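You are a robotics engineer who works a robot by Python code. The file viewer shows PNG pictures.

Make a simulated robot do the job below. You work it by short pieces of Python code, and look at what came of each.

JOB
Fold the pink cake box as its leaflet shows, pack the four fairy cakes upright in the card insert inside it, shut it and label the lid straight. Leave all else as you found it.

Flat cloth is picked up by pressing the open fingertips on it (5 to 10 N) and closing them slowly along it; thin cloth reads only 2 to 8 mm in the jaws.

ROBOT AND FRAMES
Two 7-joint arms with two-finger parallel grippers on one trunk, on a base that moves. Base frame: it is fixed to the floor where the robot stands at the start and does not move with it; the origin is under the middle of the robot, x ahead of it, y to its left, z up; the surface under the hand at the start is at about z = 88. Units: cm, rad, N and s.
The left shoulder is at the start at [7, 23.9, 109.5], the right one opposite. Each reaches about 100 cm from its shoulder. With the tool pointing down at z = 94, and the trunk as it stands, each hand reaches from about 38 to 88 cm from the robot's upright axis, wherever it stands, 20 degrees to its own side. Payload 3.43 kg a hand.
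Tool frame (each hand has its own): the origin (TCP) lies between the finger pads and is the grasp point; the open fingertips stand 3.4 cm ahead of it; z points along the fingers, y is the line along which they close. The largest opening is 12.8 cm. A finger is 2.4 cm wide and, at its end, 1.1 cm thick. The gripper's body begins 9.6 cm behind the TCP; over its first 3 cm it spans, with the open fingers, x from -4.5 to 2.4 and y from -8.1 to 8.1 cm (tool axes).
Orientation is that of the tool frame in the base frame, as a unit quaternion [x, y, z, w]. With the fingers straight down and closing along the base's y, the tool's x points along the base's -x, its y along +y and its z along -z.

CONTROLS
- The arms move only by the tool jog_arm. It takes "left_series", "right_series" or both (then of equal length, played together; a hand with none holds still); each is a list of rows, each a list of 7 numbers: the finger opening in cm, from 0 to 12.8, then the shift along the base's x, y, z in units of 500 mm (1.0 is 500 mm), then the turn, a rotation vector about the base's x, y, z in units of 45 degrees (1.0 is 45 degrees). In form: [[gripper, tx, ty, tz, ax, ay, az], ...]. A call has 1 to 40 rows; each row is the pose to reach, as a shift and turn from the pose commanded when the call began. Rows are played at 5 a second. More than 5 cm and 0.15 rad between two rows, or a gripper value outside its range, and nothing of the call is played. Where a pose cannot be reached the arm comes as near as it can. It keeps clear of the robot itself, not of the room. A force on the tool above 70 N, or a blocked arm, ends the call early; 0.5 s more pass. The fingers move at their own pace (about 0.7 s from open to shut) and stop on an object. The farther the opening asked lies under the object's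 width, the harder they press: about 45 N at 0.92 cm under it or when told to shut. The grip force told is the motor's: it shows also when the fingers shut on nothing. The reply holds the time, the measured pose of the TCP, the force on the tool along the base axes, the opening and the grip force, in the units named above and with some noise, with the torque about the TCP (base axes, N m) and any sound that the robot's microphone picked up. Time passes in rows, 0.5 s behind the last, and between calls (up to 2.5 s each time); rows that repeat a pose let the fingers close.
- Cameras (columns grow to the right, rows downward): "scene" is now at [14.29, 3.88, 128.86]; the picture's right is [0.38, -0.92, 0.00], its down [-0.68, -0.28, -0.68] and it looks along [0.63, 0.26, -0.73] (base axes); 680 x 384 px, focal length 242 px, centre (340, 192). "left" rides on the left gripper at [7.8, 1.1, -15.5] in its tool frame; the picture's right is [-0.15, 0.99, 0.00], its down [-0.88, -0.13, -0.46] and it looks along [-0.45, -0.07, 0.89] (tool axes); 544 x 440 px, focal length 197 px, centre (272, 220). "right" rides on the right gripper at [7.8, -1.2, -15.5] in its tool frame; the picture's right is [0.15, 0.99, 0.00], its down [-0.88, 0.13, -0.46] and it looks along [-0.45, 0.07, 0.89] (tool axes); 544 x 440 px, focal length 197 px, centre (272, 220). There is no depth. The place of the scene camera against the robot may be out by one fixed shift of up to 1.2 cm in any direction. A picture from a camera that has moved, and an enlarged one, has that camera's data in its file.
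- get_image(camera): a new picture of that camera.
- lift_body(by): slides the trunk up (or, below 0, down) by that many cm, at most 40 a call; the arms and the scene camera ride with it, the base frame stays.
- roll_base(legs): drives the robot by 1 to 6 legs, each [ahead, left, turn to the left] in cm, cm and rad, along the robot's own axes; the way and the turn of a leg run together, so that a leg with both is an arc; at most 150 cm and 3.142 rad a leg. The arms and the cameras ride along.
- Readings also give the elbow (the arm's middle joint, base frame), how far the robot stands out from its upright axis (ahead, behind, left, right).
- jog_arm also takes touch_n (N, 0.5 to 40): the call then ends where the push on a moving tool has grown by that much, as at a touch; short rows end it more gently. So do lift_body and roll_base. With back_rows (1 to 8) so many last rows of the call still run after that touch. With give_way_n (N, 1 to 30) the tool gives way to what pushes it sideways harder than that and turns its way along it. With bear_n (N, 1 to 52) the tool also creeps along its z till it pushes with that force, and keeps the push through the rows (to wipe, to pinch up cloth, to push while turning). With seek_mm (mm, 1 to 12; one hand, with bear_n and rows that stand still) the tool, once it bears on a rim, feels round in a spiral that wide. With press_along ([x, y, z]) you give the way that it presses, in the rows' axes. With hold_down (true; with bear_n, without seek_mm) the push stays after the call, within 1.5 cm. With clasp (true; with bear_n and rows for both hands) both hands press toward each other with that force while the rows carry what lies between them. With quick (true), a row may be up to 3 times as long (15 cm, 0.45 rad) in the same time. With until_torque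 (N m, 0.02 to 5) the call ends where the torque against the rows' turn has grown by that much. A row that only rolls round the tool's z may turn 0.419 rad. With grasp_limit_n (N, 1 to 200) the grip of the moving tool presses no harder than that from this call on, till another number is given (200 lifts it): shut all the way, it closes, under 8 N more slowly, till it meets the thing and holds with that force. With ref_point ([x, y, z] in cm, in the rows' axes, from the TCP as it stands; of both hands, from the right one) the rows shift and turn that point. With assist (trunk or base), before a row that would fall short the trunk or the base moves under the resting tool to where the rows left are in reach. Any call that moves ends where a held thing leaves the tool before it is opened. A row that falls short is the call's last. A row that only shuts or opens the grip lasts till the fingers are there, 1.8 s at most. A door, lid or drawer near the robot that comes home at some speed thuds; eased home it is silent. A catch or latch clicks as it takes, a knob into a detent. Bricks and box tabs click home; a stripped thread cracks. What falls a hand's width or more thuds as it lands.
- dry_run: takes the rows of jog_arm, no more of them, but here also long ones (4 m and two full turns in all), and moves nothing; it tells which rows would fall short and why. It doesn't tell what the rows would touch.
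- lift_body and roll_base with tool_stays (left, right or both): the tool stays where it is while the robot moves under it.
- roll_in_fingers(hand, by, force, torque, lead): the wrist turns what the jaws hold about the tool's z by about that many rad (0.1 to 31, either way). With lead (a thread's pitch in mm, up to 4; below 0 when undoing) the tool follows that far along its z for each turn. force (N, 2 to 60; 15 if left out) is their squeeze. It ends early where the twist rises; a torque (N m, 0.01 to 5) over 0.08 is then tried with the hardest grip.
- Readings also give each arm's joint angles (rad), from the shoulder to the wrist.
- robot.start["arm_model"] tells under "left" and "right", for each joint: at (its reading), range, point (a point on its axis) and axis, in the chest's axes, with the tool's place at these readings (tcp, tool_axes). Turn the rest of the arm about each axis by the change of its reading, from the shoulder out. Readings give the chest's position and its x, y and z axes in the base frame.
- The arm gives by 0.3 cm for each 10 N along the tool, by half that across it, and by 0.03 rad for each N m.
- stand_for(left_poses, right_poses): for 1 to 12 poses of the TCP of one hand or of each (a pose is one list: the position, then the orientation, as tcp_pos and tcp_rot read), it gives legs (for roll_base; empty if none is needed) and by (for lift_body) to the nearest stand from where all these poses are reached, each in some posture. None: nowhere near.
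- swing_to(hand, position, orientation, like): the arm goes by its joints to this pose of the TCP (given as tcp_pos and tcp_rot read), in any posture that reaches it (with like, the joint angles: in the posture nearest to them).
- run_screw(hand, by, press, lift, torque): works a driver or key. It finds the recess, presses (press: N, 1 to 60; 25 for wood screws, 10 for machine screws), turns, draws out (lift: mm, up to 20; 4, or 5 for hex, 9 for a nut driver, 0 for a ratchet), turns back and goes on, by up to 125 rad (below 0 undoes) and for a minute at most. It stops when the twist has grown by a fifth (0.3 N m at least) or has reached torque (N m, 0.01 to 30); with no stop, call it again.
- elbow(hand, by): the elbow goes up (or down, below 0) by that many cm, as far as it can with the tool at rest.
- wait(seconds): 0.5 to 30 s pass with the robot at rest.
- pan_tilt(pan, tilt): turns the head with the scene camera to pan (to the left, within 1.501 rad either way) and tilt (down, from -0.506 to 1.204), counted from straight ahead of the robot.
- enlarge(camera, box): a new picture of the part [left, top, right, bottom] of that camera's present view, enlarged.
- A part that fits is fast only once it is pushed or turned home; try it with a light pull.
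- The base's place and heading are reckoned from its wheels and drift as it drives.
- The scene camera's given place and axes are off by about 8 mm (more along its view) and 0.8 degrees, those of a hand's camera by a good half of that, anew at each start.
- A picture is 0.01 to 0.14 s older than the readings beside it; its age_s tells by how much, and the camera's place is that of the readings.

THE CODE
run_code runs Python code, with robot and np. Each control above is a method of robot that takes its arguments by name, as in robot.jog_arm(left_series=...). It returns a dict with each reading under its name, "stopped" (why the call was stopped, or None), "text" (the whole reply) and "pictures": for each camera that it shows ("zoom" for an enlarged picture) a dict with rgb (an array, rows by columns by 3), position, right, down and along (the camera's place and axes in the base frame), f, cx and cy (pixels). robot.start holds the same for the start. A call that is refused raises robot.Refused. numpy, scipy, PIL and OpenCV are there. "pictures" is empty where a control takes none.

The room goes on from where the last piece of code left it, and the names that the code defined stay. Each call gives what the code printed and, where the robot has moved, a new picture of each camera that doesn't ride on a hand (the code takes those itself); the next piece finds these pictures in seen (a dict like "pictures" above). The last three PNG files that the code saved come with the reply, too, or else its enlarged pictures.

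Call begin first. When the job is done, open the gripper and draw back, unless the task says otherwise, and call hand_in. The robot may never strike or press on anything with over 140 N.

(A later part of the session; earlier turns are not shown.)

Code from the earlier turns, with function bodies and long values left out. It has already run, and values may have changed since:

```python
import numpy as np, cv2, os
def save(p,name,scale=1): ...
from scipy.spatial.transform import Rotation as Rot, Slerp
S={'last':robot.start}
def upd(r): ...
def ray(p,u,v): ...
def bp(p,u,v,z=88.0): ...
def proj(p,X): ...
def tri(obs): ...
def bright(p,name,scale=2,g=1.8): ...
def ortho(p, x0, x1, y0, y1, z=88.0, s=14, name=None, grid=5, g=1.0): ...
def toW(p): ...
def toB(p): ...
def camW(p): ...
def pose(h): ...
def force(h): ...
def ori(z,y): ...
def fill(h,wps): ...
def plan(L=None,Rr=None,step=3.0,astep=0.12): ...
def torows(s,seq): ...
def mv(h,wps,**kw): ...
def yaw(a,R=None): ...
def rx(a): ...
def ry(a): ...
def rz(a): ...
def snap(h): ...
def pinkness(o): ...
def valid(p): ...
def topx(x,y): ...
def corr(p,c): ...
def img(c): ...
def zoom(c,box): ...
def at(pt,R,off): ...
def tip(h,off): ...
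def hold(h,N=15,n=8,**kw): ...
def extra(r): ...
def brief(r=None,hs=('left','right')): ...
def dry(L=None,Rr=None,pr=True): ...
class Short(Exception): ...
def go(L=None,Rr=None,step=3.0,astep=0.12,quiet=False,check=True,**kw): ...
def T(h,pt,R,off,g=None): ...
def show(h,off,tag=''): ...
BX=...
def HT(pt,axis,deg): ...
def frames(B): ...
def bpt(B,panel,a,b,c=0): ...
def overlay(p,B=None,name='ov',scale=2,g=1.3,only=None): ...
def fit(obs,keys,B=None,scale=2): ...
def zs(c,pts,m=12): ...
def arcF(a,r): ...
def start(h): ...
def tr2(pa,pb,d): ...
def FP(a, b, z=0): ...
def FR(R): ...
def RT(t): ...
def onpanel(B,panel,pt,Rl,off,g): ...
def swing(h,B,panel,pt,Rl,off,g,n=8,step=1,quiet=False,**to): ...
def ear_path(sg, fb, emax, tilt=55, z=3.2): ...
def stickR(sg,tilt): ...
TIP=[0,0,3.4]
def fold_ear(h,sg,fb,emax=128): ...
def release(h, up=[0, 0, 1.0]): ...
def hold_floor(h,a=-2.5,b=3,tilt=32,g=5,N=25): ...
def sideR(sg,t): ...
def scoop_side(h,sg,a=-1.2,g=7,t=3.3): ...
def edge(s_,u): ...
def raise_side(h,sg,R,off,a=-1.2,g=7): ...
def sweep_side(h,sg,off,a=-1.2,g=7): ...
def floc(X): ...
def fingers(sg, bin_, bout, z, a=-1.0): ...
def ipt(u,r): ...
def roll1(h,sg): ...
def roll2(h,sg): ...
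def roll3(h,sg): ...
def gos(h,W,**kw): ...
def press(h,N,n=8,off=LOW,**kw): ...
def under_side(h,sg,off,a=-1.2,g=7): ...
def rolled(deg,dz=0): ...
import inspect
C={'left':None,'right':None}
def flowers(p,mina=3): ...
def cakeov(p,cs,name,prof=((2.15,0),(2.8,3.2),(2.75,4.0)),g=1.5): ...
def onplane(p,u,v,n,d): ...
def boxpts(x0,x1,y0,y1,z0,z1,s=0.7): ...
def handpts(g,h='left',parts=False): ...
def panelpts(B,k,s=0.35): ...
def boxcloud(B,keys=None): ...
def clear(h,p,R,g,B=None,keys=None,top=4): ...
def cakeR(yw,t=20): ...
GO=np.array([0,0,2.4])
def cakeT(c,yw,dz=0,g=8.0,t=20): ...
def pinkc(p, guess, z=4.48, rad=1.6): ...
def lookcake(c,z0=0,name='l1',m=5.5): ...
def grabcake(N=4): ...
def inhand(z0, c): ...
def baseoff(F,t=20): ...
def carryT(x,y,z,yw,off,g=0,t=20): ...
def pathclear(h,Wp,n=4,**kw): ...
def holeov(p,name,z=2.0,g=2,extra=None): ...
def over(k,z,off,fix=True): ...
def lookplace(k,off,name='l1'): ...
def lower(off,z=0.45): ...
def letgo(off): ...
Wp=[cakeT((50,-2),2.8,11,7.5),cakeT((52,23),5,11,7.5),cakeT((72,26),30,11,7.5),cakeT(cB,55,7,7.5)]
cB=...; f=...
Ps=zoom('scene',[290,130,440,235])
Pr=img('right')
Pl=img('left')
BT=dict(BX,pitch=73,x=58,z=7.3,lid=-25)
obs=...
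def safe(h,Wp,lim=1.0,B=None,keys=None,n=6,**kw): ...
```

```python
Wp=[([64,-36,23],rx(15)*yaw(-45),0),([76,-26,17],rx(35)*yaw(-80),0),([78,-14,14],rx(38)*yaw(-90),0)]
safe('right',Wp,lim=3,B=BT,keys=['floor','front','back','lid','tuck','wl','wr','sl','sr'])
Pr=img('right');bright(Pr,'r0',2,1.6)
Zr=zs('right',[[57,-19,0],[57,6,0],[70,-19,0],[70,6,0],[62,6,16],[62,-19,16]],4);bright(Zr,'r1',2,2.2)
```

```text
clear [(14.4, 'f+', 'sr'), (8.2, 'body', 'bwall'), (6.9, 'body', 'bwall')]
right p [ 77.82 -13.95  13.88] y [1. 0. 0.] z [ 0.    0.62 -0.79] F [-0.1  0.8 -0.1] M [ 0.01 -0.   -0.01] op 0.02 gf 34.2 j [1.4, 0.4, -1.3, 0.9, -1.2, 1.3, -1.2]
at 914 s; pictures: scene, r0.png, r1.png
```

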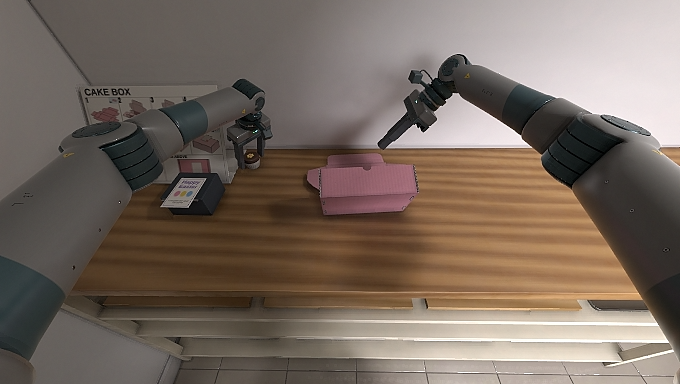

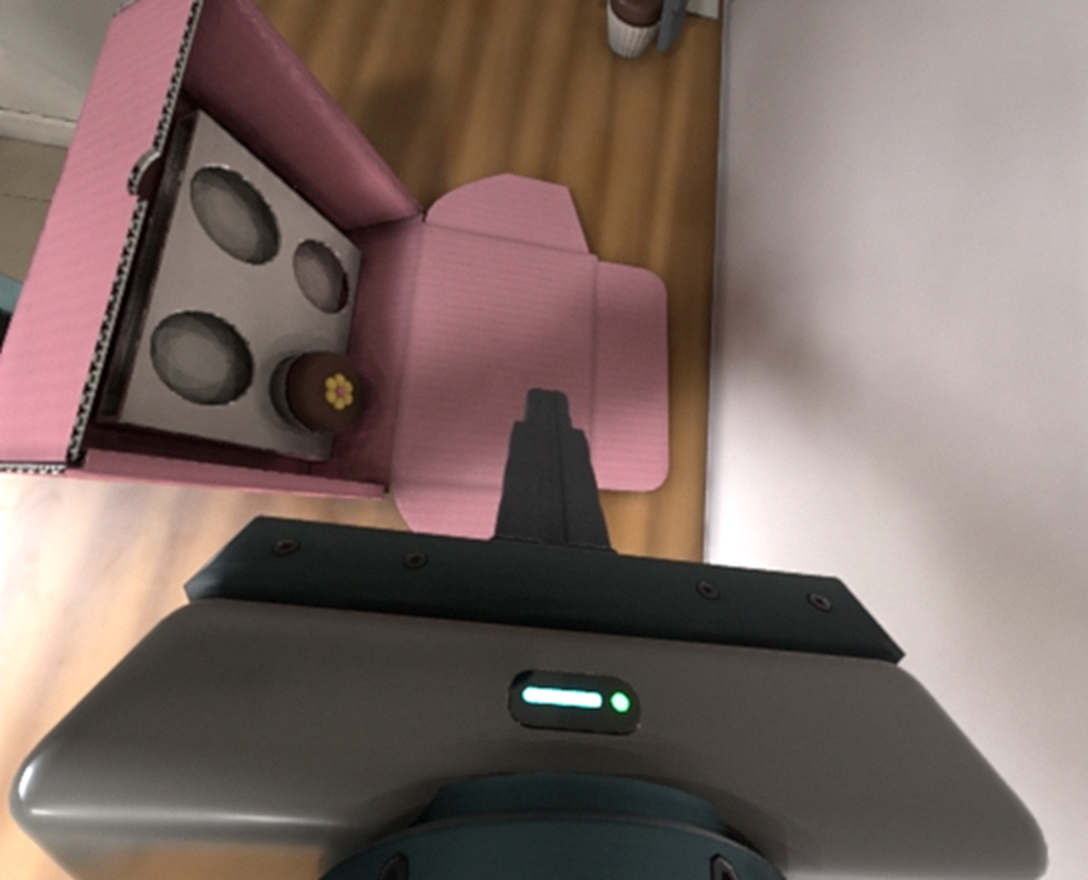

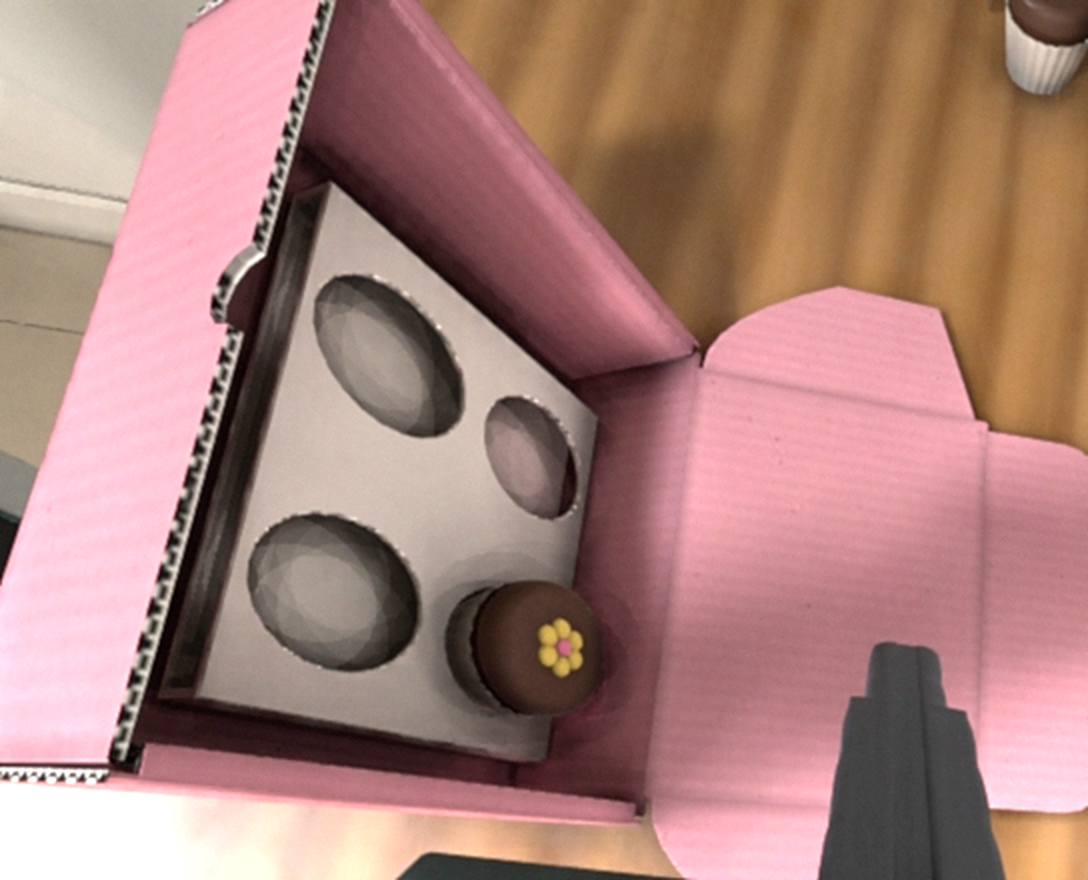

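```python
overlay(Pr,BT,'r0',g=1.6,only=['front','floor','back','lid','sl','sr'])
PIV=bpt(BT,'floor',7.72,0,-0.1);print(PIV)
def pitched(pt,B0=None):
    B=dict(B0 or BT,pitch=pt);d=PIV-bpt(B,'floor',7.72,0,-0.1)
    B['x']+=d[0];B['y']+=d[1];B['z']+=d[2];return B
print({k:round(pitched(0)[k],2) for k in('x','y','z')})
Rl=rx(48)*yaw(-90)
def fw(pt,up=0,g=3.0): 
    return onpanel(pitched(pt),'floor',np.array([-7.7,-4,4.6])-up*Rl.apply([0,0,1]),Rl,TIP,g)
KEYS=['floor','back','lid','tuck','wl','wr','sl','sr','ir']
P0=BT['pitch']
for pt,up in((P0,8),(P0,0),(30,0),(0,0)):
    w=fw(pt,up);print(pt,up,np.round(w[0],1),np.round(w[1].apply([0,0,1]),2),clear('right',*w,B=pitched(pt),keys=KEYS))
Wp=[([73,-22,20],Slerp([0,1],Rot.concatenate([pose('right')[1],fw(P0)[1]]))(0.5),3),fw(P0,8),fw(P0,0)]
pathclear('right',Wp[:2],n=6,B=BT,keys=KEYS+['front'])
dry(None,Wp+[fw(a,0,0) for a in(50,35,20,0)])
```

```text
[60.43830624 -6.24489164  0.17760797]
{'x': np.float64(52.73), 'y': np.float64(-6.72), 'z': np.float64(0.01)}
66.38999534657015 8 [ 66.3 -18.4  19.2] [-0.66  0.7  -0.27] [(1.8, 'f+', 'ir'), (2.0, 'f+', 'sr'), (2.4, 'f-', 'sr'), (2.5, 'f-', 'ir')]
66.38999534657015 0 [ 61.1 -12.7  17.1] [-0.66  0.7  -0.27] [(1.4, 'f+', 'ir'), (1.9, 'f+', 'sr'), (2.3, 'f-', 'ir'), (2.3, 'f-', 'sr')]
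30 0 [ 51.  -13.4  13.9] [-0.38  0.72 -0.58] [(1.4, 'f+', 'ir'), (1.9, 'f+', 'sr'), (2.3, 'f-', 'ir'), (2.3, 'f-', 'sr')]
0 0 [ 45.5 -13.7   7.2] [-0.05  0.74 -0.67] [(1.4, 'f+', 'ir'), (1.9, 'f+', 'sr'), (2.3, 'f-', 'ir'), (2.3, 'f-', 'sr')]
clear [(4.2, 'body', 'bwall'), (1.8, 'f+', 'ir')]
right hand would fall short: row 1, 2 (row 1: the arm is stretched; short by 3.3 cm and 0.175 rad; another posture of the arm reaches the last pose; with assist the robot looks for a place from which the rows are in reach)
at 914 s; pictures: scene, r0.png
```

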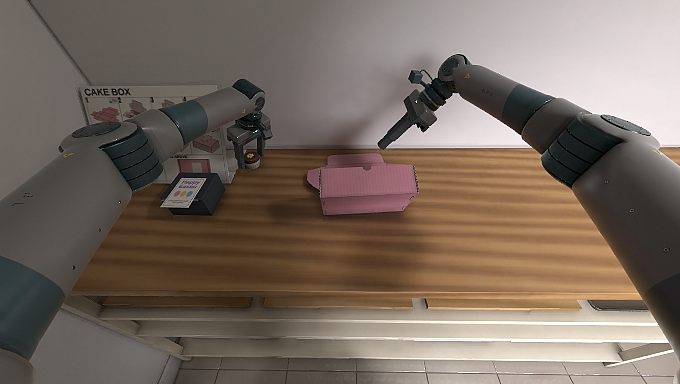

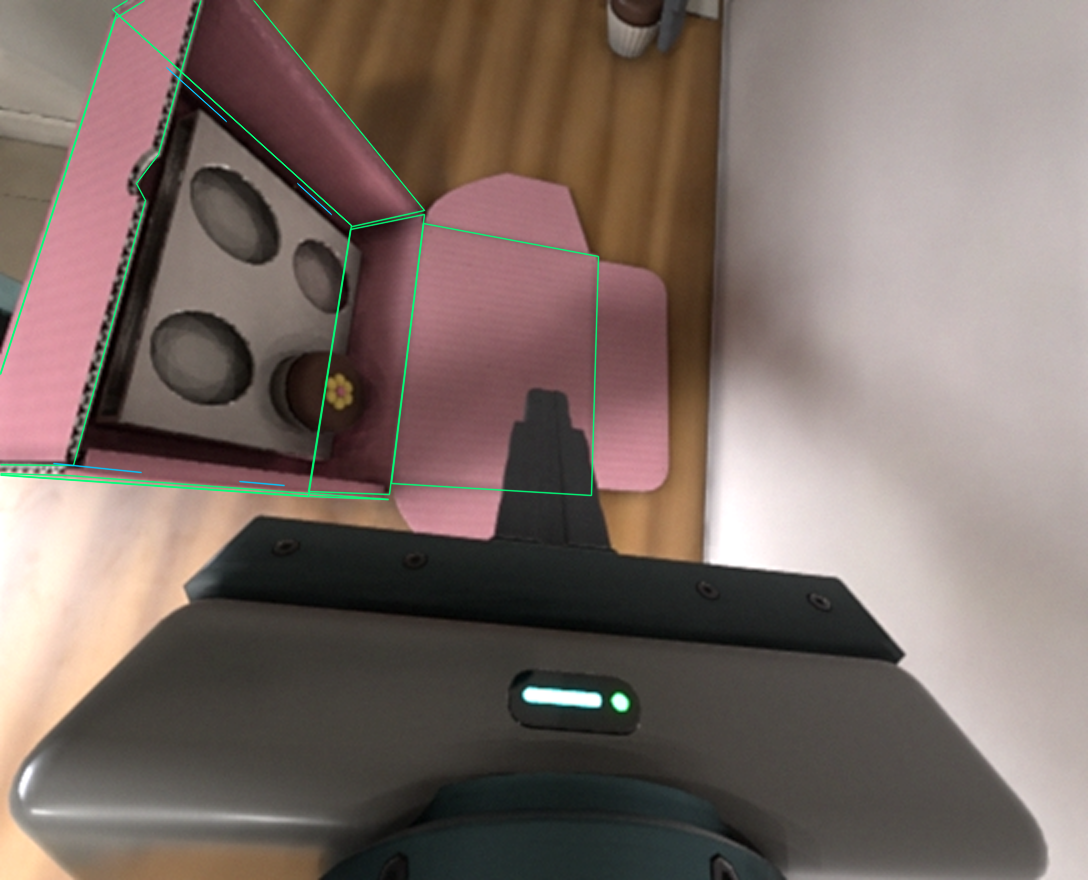

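```python
Rl=rx(60)*yaw(-90)
def fw(pt,b=-2.5,z=5.0,g=3.0,a=-7.7): return onpanel(pitched(pt),'floor',np.array([a,b,z]),Rl,TIP,g)
for a in((P0,-14,9.3),(P0,-6,9.0),(P0,-2.5,5.0),(0,-2.5,5.0)):
    w=fw(*a);print(a,np.round(w[0],1),np.round(w[1].apply([0,0,1]),2),clear('right',*w,B=pitched(a[0]),keys=KEYS))
Wp=[([70,-25,19],Slerp([0,1],Rot.concatenate([pose('right')[1],fw(P0)[1]]))(0.4),3),fw(P0,-16,9.5),fw(P0,-6,9.0)]
pathclear('right',Wp,n=6,B=BT,keys=KEYS+['front'])
dry(None,Wp+[fw(a,g=0) for a in(P0,50,35,20,0)])
```

```text
(66.38999534657015, -14, 9.3) [ 65.5 -22.9  18.8] [-0.51  0.84 -0.2 ] [(3.1, 'f+', 'sr'), (3.4, 'f-', 'sr'), (3.7, 'f+', 'ir'), (4.1, 'f-', 'ir')]
(66.38999534657015, -6, 9.0) [ 64.7 -14.9  18.6] [-0.51  0.84 -0.2 ] [(2.7, 'f+', 'ir'), (3.1, 'f+', 'sr'), (3.3, 'f-', 'ir'), (3.4, 'f-', 'sr')]
(66.38999534657015, -2.5, 5.0) [ 60.8 -11.7  17. ] [-0.51  0.84 -0.2 ] [(1.0, 'f+', 'ir'), (1.4, 'f+', 'sr'), (2.0, 'f-', 'sr'), (2.1, 'f-', 'ir')]
(0, -2.5, 5.0) [ 45.4 -12.6   7. ] [-0.05  0.86 -0.5 ] [(1.0, 'f+', 'ir'), (1.4, 'f+', 'sr'), (2.0, 'f-', 'sr'), (2.1, 'f-', 'ir')]
clear [(5.3, 'f-', 'sr'), (4.9, 'f+', 'sr'), (0.9, 'f+', 'sr')]
right hand would fall short: row 2 (row 2: joint 6 at its end (1 is at the shoulder); short by 0.7 cm and 0.14 rad; another posture of the arm reaches the last pose; with assist the robot looks for a place from which the rows are in reach)
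at 914 s; pictures: scene
```

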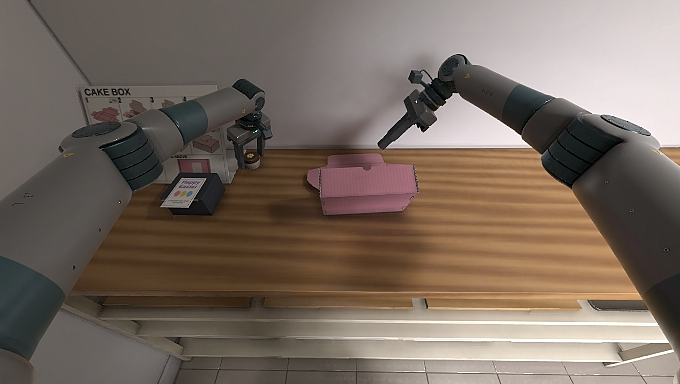

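```python
Wp=[([72,-17,18],Slerp([0,1],Rot.concatenate([pose('right')[1],fw(P0)[1]]))(0.45),3),fw(P0,-6.5,10.5),fw(P0,-5.5,9.0)]
ok=dry(None,Wp+[fw(a,g=0) for a in(P0,50,35,20,0)])
if not ok: raise RuntimeError('reach')
safe('right',Wp,lim=0.7,B=BT,keys=KEYS+['front'],step=1.5)
Pr=img('right');overlay(Pr,BT,'r0',g=1.6,only=['front','floor','back','lid','sl','sr'])
Ps=zoom('scene',[290,110,460,235]);overlay(Ps,BT,'s1',only=['front'])
```

```text
every row is in reach
clear [(5.1, 'f-', 'ir'), (3.3, 'f-', 'front'), (3.0, 'f+', 'front')]
right p [ 64.55 -14.43  18.57] y [ 0.4   0.02 -0.92] z [-0.51  0.84 -0.2 ] F [-0.2 -0.5 -0.2] M [ 0.01 -0.    0.  ] op 3.03 gf 0.1 j [1.3, 0.5, -1.2, 0.8, -0.6, 1.8, -0.5]
at 918 s; pictures: scene, r0.png, s1.png
```

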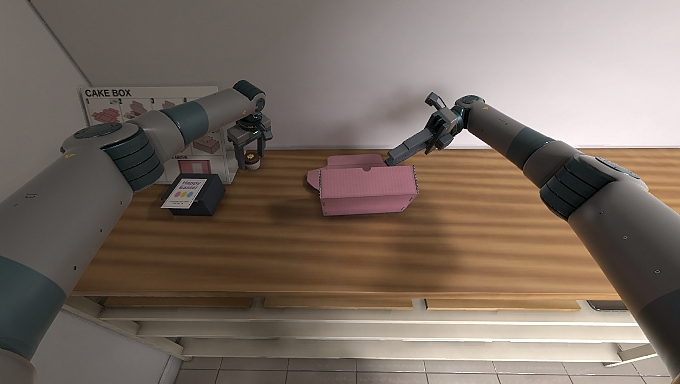

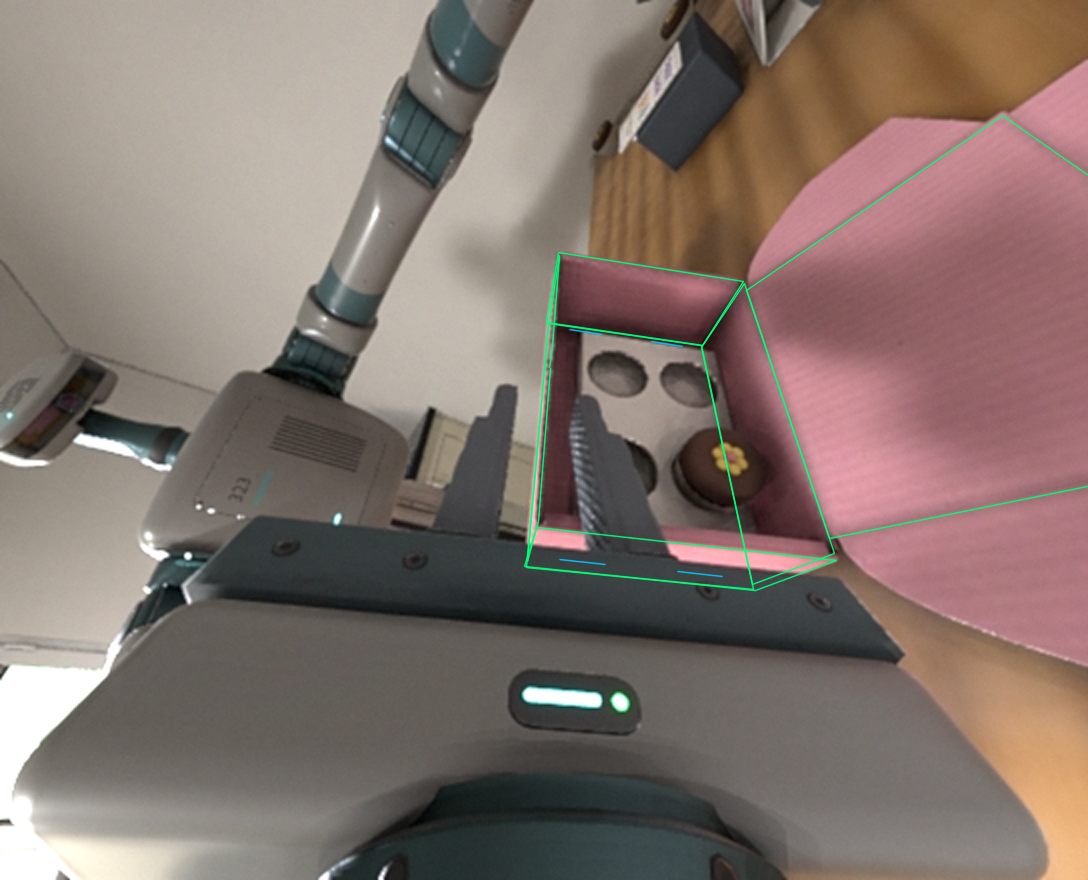

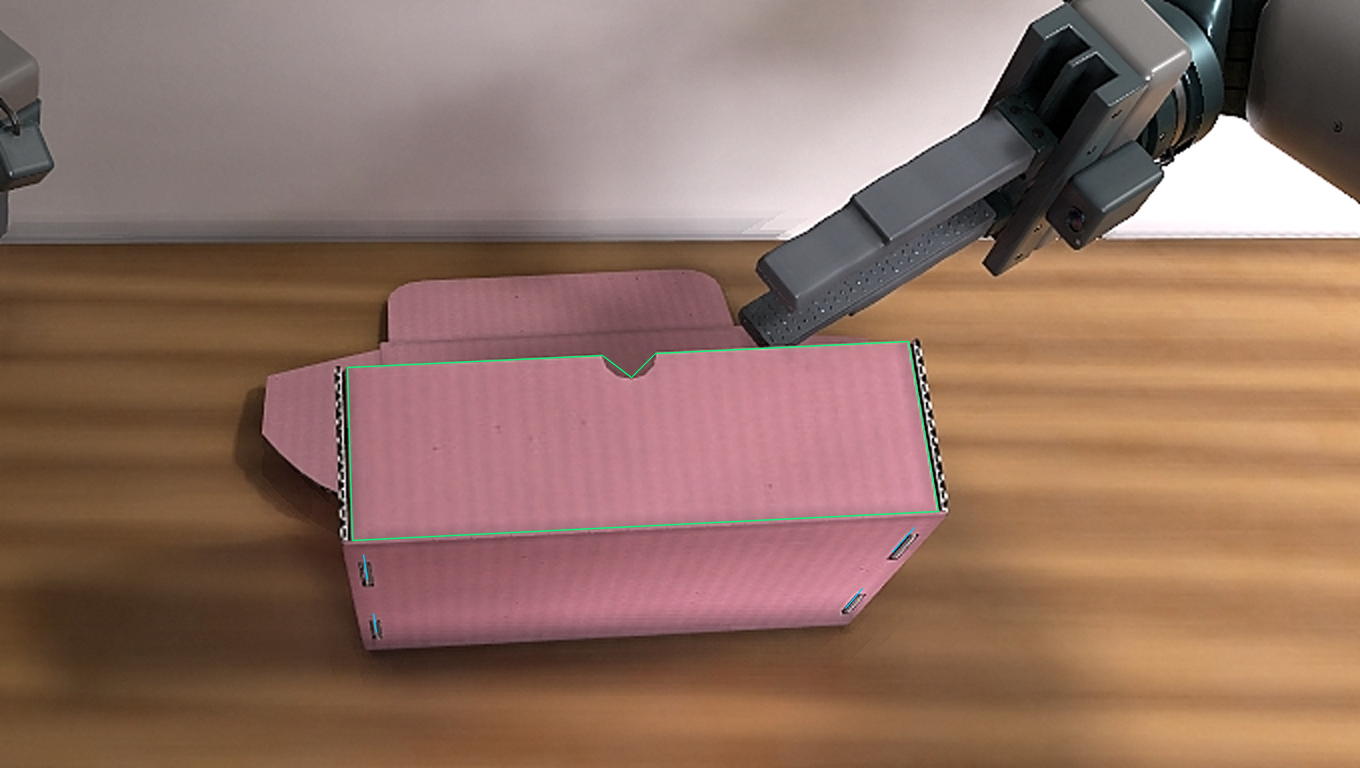

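```python
go(Rr=[fw(P0,-2.5,5.0)],step=0.7,touch_n=2.5)
Z=zs('right',[bpt(BT,'floor',-11,b_,z_) for b_ in(-8,4) for z_ in(3,9)]+[bpt(BT,'floor',-4,b_,z_) for b_ in(-8,4) for z_ in(3,9)],4);bright(Z,'r1',2,1.6)
M=frames(BT)['floor'];print('tip in floor axes',np.linalg.inv(M)@np.r_[tip('right',TIP),1])
```

```text
right p [ 60.66 -11.75  17.12] y [ 0.4   0.02 -0.92] z [-0.51  0.84 -0.2 ] F [ 0.1 -0.1  0.2] M [-0.02 -0.04  0.01] op 3.03 gf 0.0 j [1.2, 0.5, -1.2, 1.1, -0.6, 1.6, -0.4]
tip in floor axes [-7.85337364 -2.56499272  4.87833576  1.        ]
at 920 s; pictures: scene, r1.png
```

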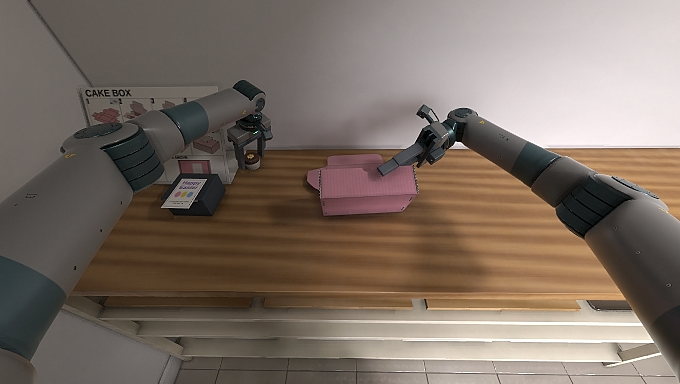

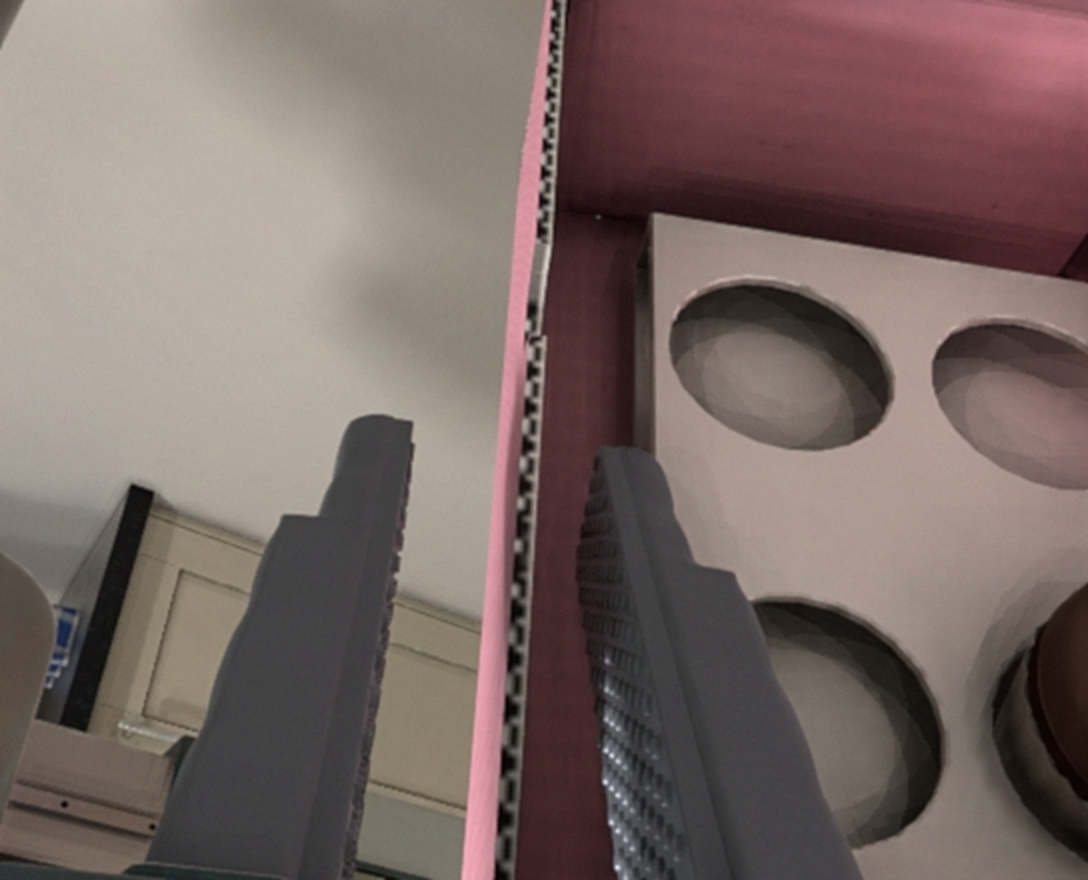

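```python
go(Rr=[fw(P0,a=-7.58,g=1.2),fw(P0,a=-7.58,g=1.2)],quiet=True)
go(Rr=[fw(P0,a=-7.58,g=0)]*6,grasp_limit_n=15)
def turn(a0,a1):
    go(Rr=[fw(a,a=-7.58,g=0) for a in np.linspace(a0,a1,int(abs(a0-a1)/1.5)+2)[1:]],step=0.7)
turn(P0,55)
if np.linalg.norm(force('right'))<4: turn(55,35)
Ps=zoom('scene',[270,90,480,265]);overlay(Ps,pitched(35),'s1',only=['front','floor','lid'])
bright(img('right'),'r1',2,1.6)
```

```text
right p [ 60.73 -11.79  16.83] y [ 0.4   0.03 -0.91] z [-0.51  0.84 -0.2 ] F [0.4 0.5 0.3] M [-0.08 -0.03  0.  ] op 0.27 gf 14.5 j [1.2, 0.5, -1.2, 1.1, -0.6, 1.6, -0.4]
right p [ 57.58 -11.94  16.55] y [ 0.57  0.03 -0.82] z [-0.46  0.84 -0.29] F [ 0.3  0.2 -0.3] M [-0.03  0.04 -0.01] op 0.27 gf 14.5 j [1.2, 0.7, -1.2, 1.3, -0.6, 1.5, -0.5]
right p [ 52.06 -12.34  14.57] y [ 0.81  0.05 -0.58] z [-0.34  0.85 -0.41] F [ 0.9 -0.1 -1.3] M [ 0.06  0.06 -0.04] op 0.27 gf 14.9 j [1.1, 0.8, -1.1, 1.7, -0.8, 1.2, -0.7]
at 928 s; pictures: scene, s1.png, r1.png
```

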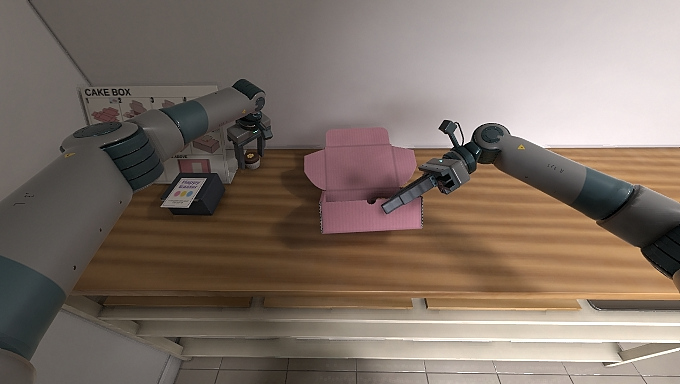

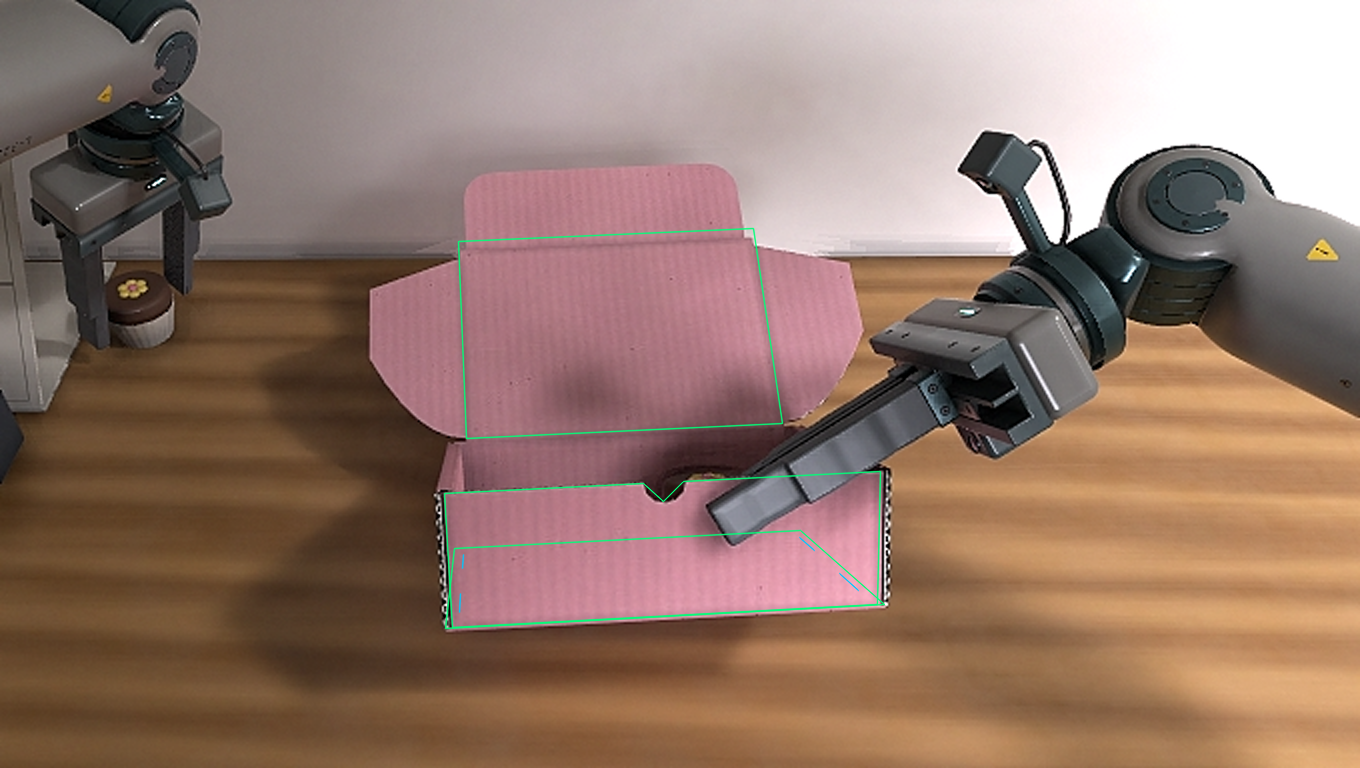

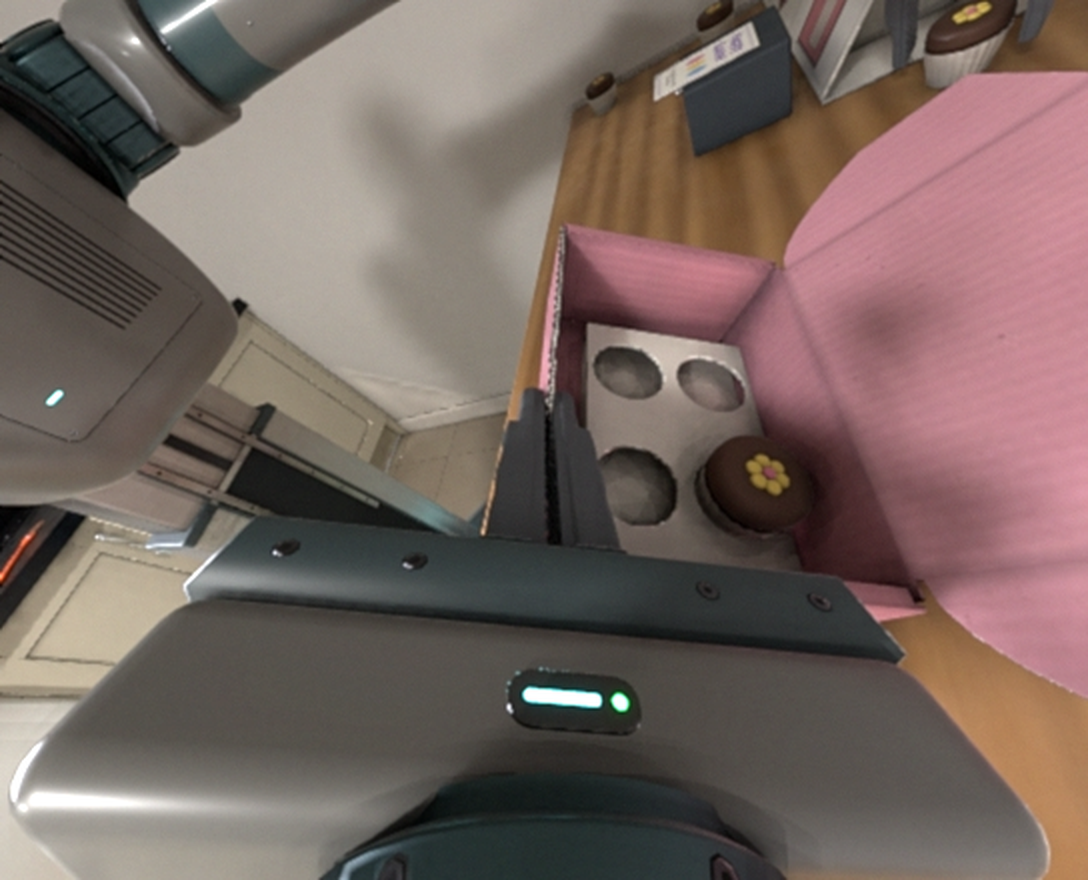

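```python
turn(35,15)
if np.linalg.norm(force('right'))<4: turn(15,3)
go(Rr=[fw(-0.5,a=-7.58,g=0)],step=0.15,touch_n=2.5)
Ps=zoom('scene',[270,90,480,275]);overlay(Ps,pitched(0),'s1',only=['front','floor','lid'])
bright(img('right'),'r1',2,1.6)
```

```text
right p [ 47.6  -12.63  10.8 ] y [ 0.96  0.05 -0.26] z [-0.18  0.86 -0.48] F [-1.2  0.1  0.1] M [0.01 0.01 0.02] op 0.27 gf 14.6 j [0.9, 0.9, -1.1, 1.9, -1.0, 1.0, -0.8]
right p [ 45.84 -12.6    7.79] y [ 1.    0.06 -0.05] z [-0.08  0.86 -0.5 ] F [ 0.4  0.2 -0.4] M [0.03 0.01 0.04] op 0.27 gf 14.4 j [0.9, 1.0, -1.1, 2.0, -1.1, 0.8, -1.0]
right p [ 45.39 -12.76   6.97] y [1.   0.06 0.01] z [-0.05  0.86 -0.5 ] F [ 0.9 -0.7 -1. ] M [ 0.07  0.03 -0.03] op 0.27 gf 14.9 j [0.8, 1.0, -1.1, 2.1, -1.2, 0.8, -1.0]
at 936 s; pictures: scene, s1.png, r1.png
```

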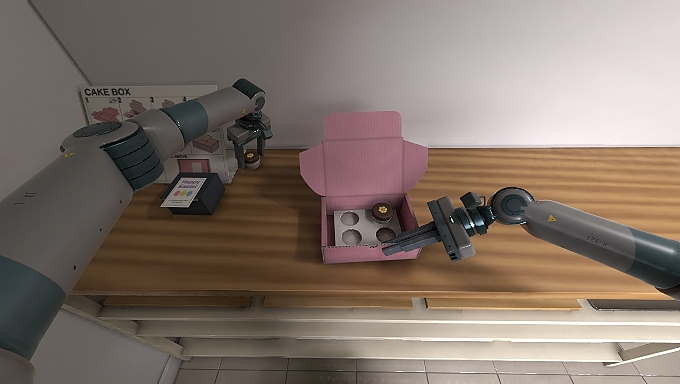

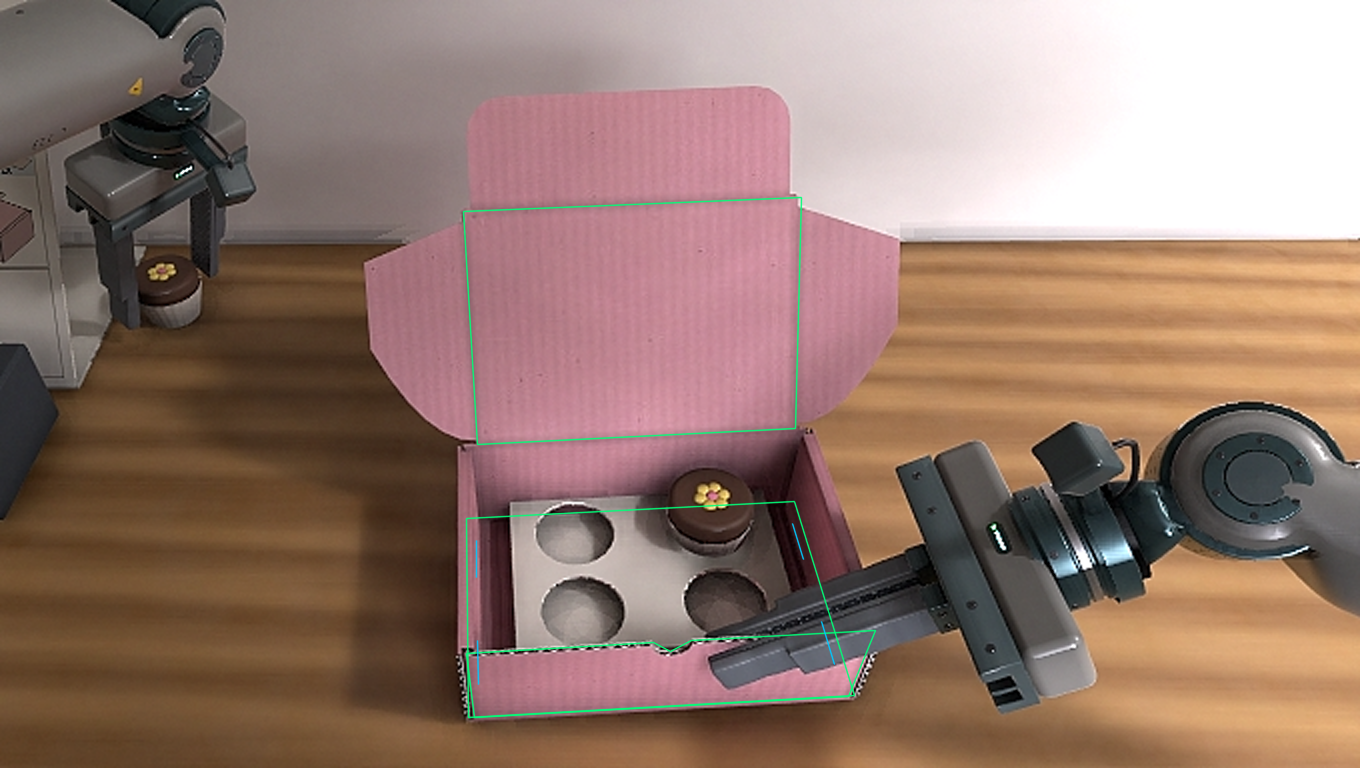

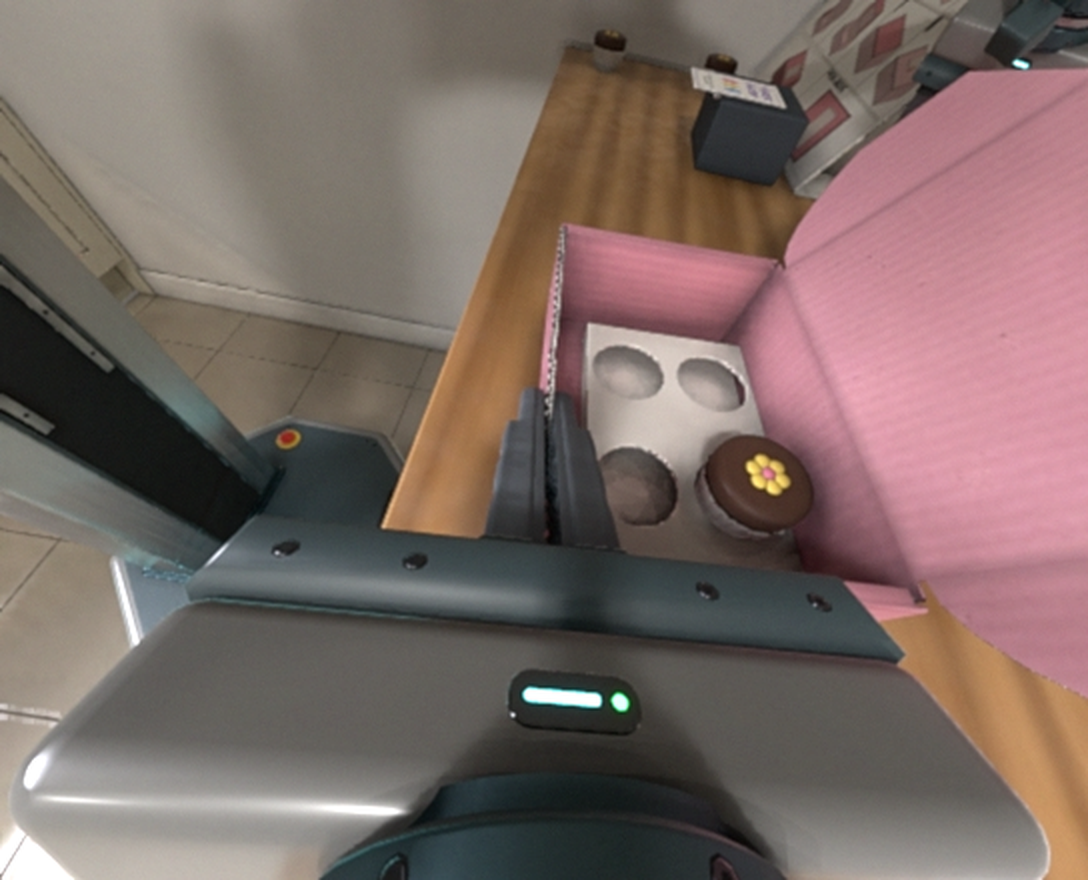

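```python
p,R=start('right')[:2]
go(Rr=[(p-[0,0,0.4],R,0)],step=0.08,touch_n=2.5)
r=upd(robot.wait(seconds=1));print(force('right'))
C['right']=None;p,R=pose('right')
go(Rr=[(p,R,1.2),(p,R,2.4),(p,R,2.4)],quiet=True)
BX.update({k:float(pitched(0)[k]) for k in('x','y','yaw','lid','wl')});BX.update(z=0,pitch=0)
safe('right',[(p+[0,-2,5],R,2.4)],lim=0.3,keys=['back','lid','sr','ir','wr'],step=1)
safe('right',[([44,-30,20],rx(40)*yaw(-90),2.4)],lim=1,step=2.5)
Ps=zoom('scene',[290,100,450,275]);overlay(Ps,BX,'s1',only=['front','floor','lid','wl','wr','tuck'])
Zr=zs('right',[FP(-9,-12,0),FP(9,-12,8),FP(-9,12,8),FP(9,12,8),FP(-9,-12,8)],5);overlay(Zr,BX,'r1',g=1.8,only=['front','floor','lid','sl','sr'])
```

```text
right p [ 45.26 -12.62   6.81] y [1.   0.06 0.01] z [-0.05  0.86 -0.5 ] F [-0.1  0.2  0.3] M [-0.03 -0.03 -0.01] op 0.27 gf 15.4 j [0.8, 1.0, -1.1, 2.1, -1.2, 0.8, -1.0]
STOPPED: stopped in row 4 (right hand): the force on the tool changed by as much as was asked; the commanded pose now l
[0.31506584 0.02708349 0.5       ]
clear [(1.5, 'f+', 'ir')]
right p [ 45.21 -14.68  11.82] y [1.   0.06 0.  ] z [-0.05  0.86 -0.5 ] F [-0.2  0.1  0. ] M [-0.01 -0.01  0.  ] op 2.4 gf 0.1 j [0.9, 1.1, -1.1, 2.1, -1.1, 0.9, -1.0]
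clear [(3.7, 'f+', 'front')]
right p [ 44.14 -30.12  20.1 ] y [1. 0. 0.] z [-0.    0.64 -0.77] F [0.  0.9 0.3] M [-0.   -0.01 -0.01] op 2.4 gf 0.0 j [1.1, 1.3, -1.0, 2.1, -1.1, 1.3, -0.9]
at 943 s; pictures: scene, s1.png, r1.png
```

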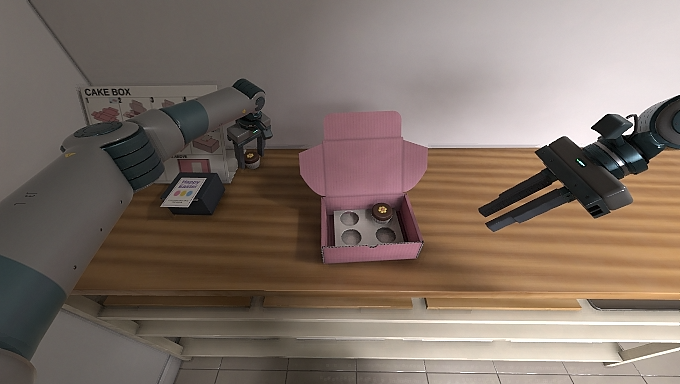

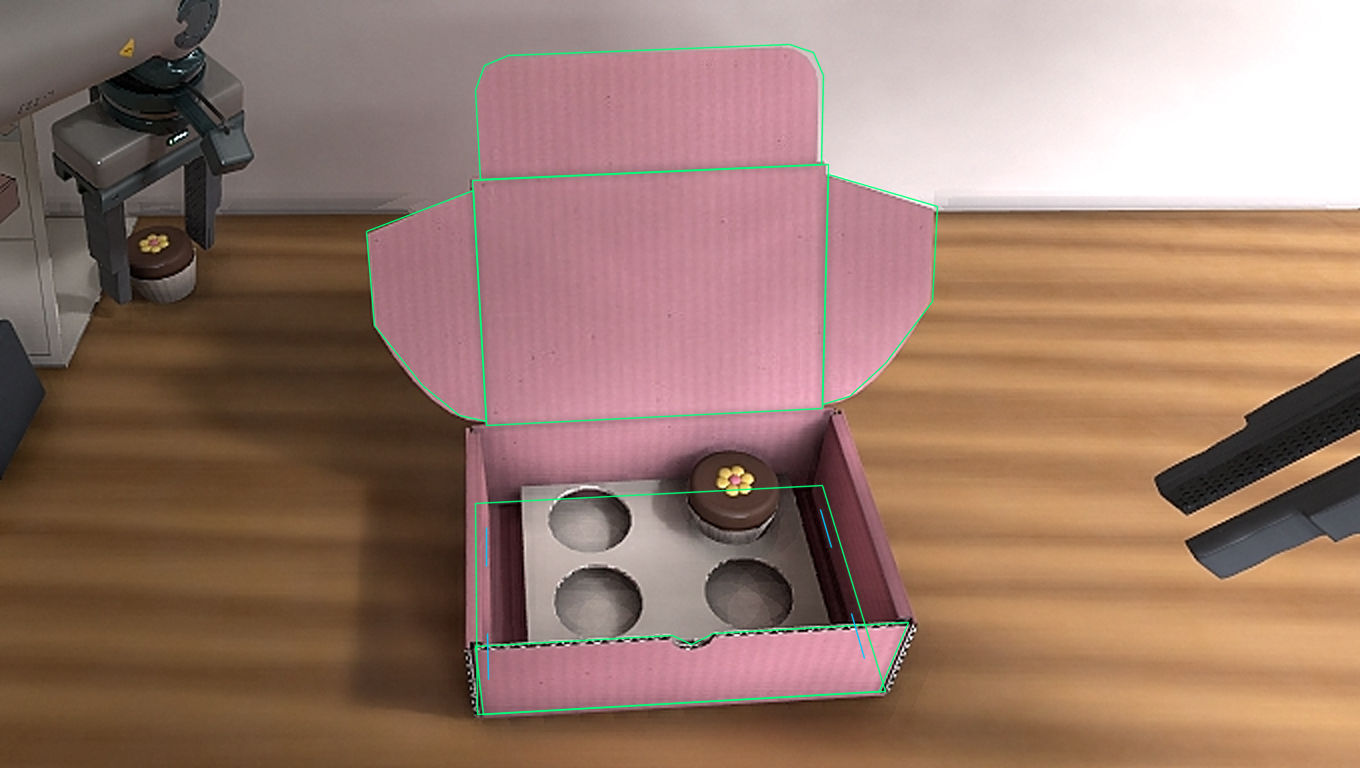

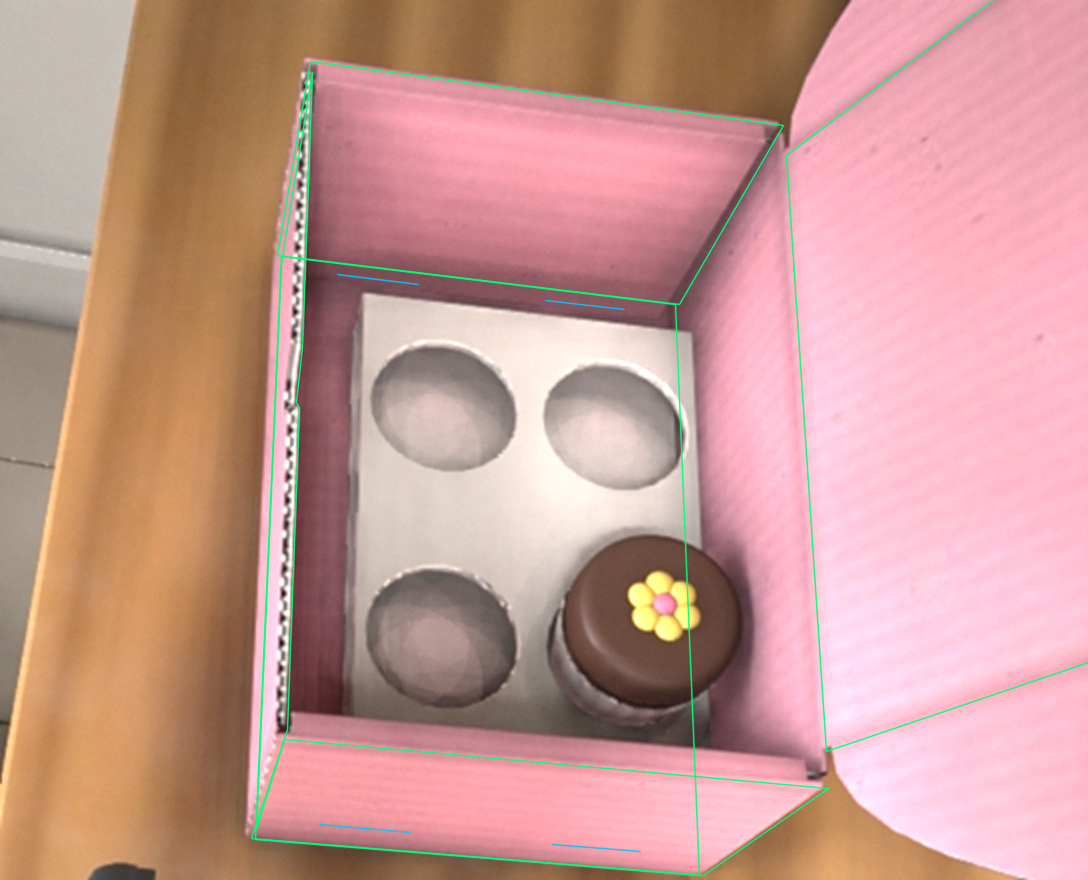

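```python
X,e=tri([(Ps,735/2,480/2),(Zr,665/2,604/2)]);print('flower',X,e,floc(X))
ortho(Zr,43,63,-20,6,z=2.05,s=40,g=1.3,grid=2,name='o1')
ortho(Ps,43,63,-20,6,z=2.05,s=40,g=1.3,grid=2,name='o2')
print(BX)
```

```text
flower [ 57.41585845 -11.08585944   5.15981085] [array([0. , 0.1]), array([ 0.3, -0.1])] [ 4.40380114 -4.64467274  5.15981085]
{'x': 52.73309924916406, 'y': -6.722579069327731, 'yaw': 3.5475347881958976, 'front': 89.5, 'back': 88.49381036713682, 'lid': -29.16471250764521, 'tuck': 0, 'efl': 90, 'efr': 90, 'ebl': 90, 'ebr': 90, 'wl': -0.18869429120247477, 'wr': 5, 'sl': 90, 'sr': 90, 'tl': 90, 'tr': 90, 'il': 90, 'ir': 90, 'roll': 0, 'pitch': 0, 'z': 0}
at 943 s; pictures: o1.png, o2.png
```

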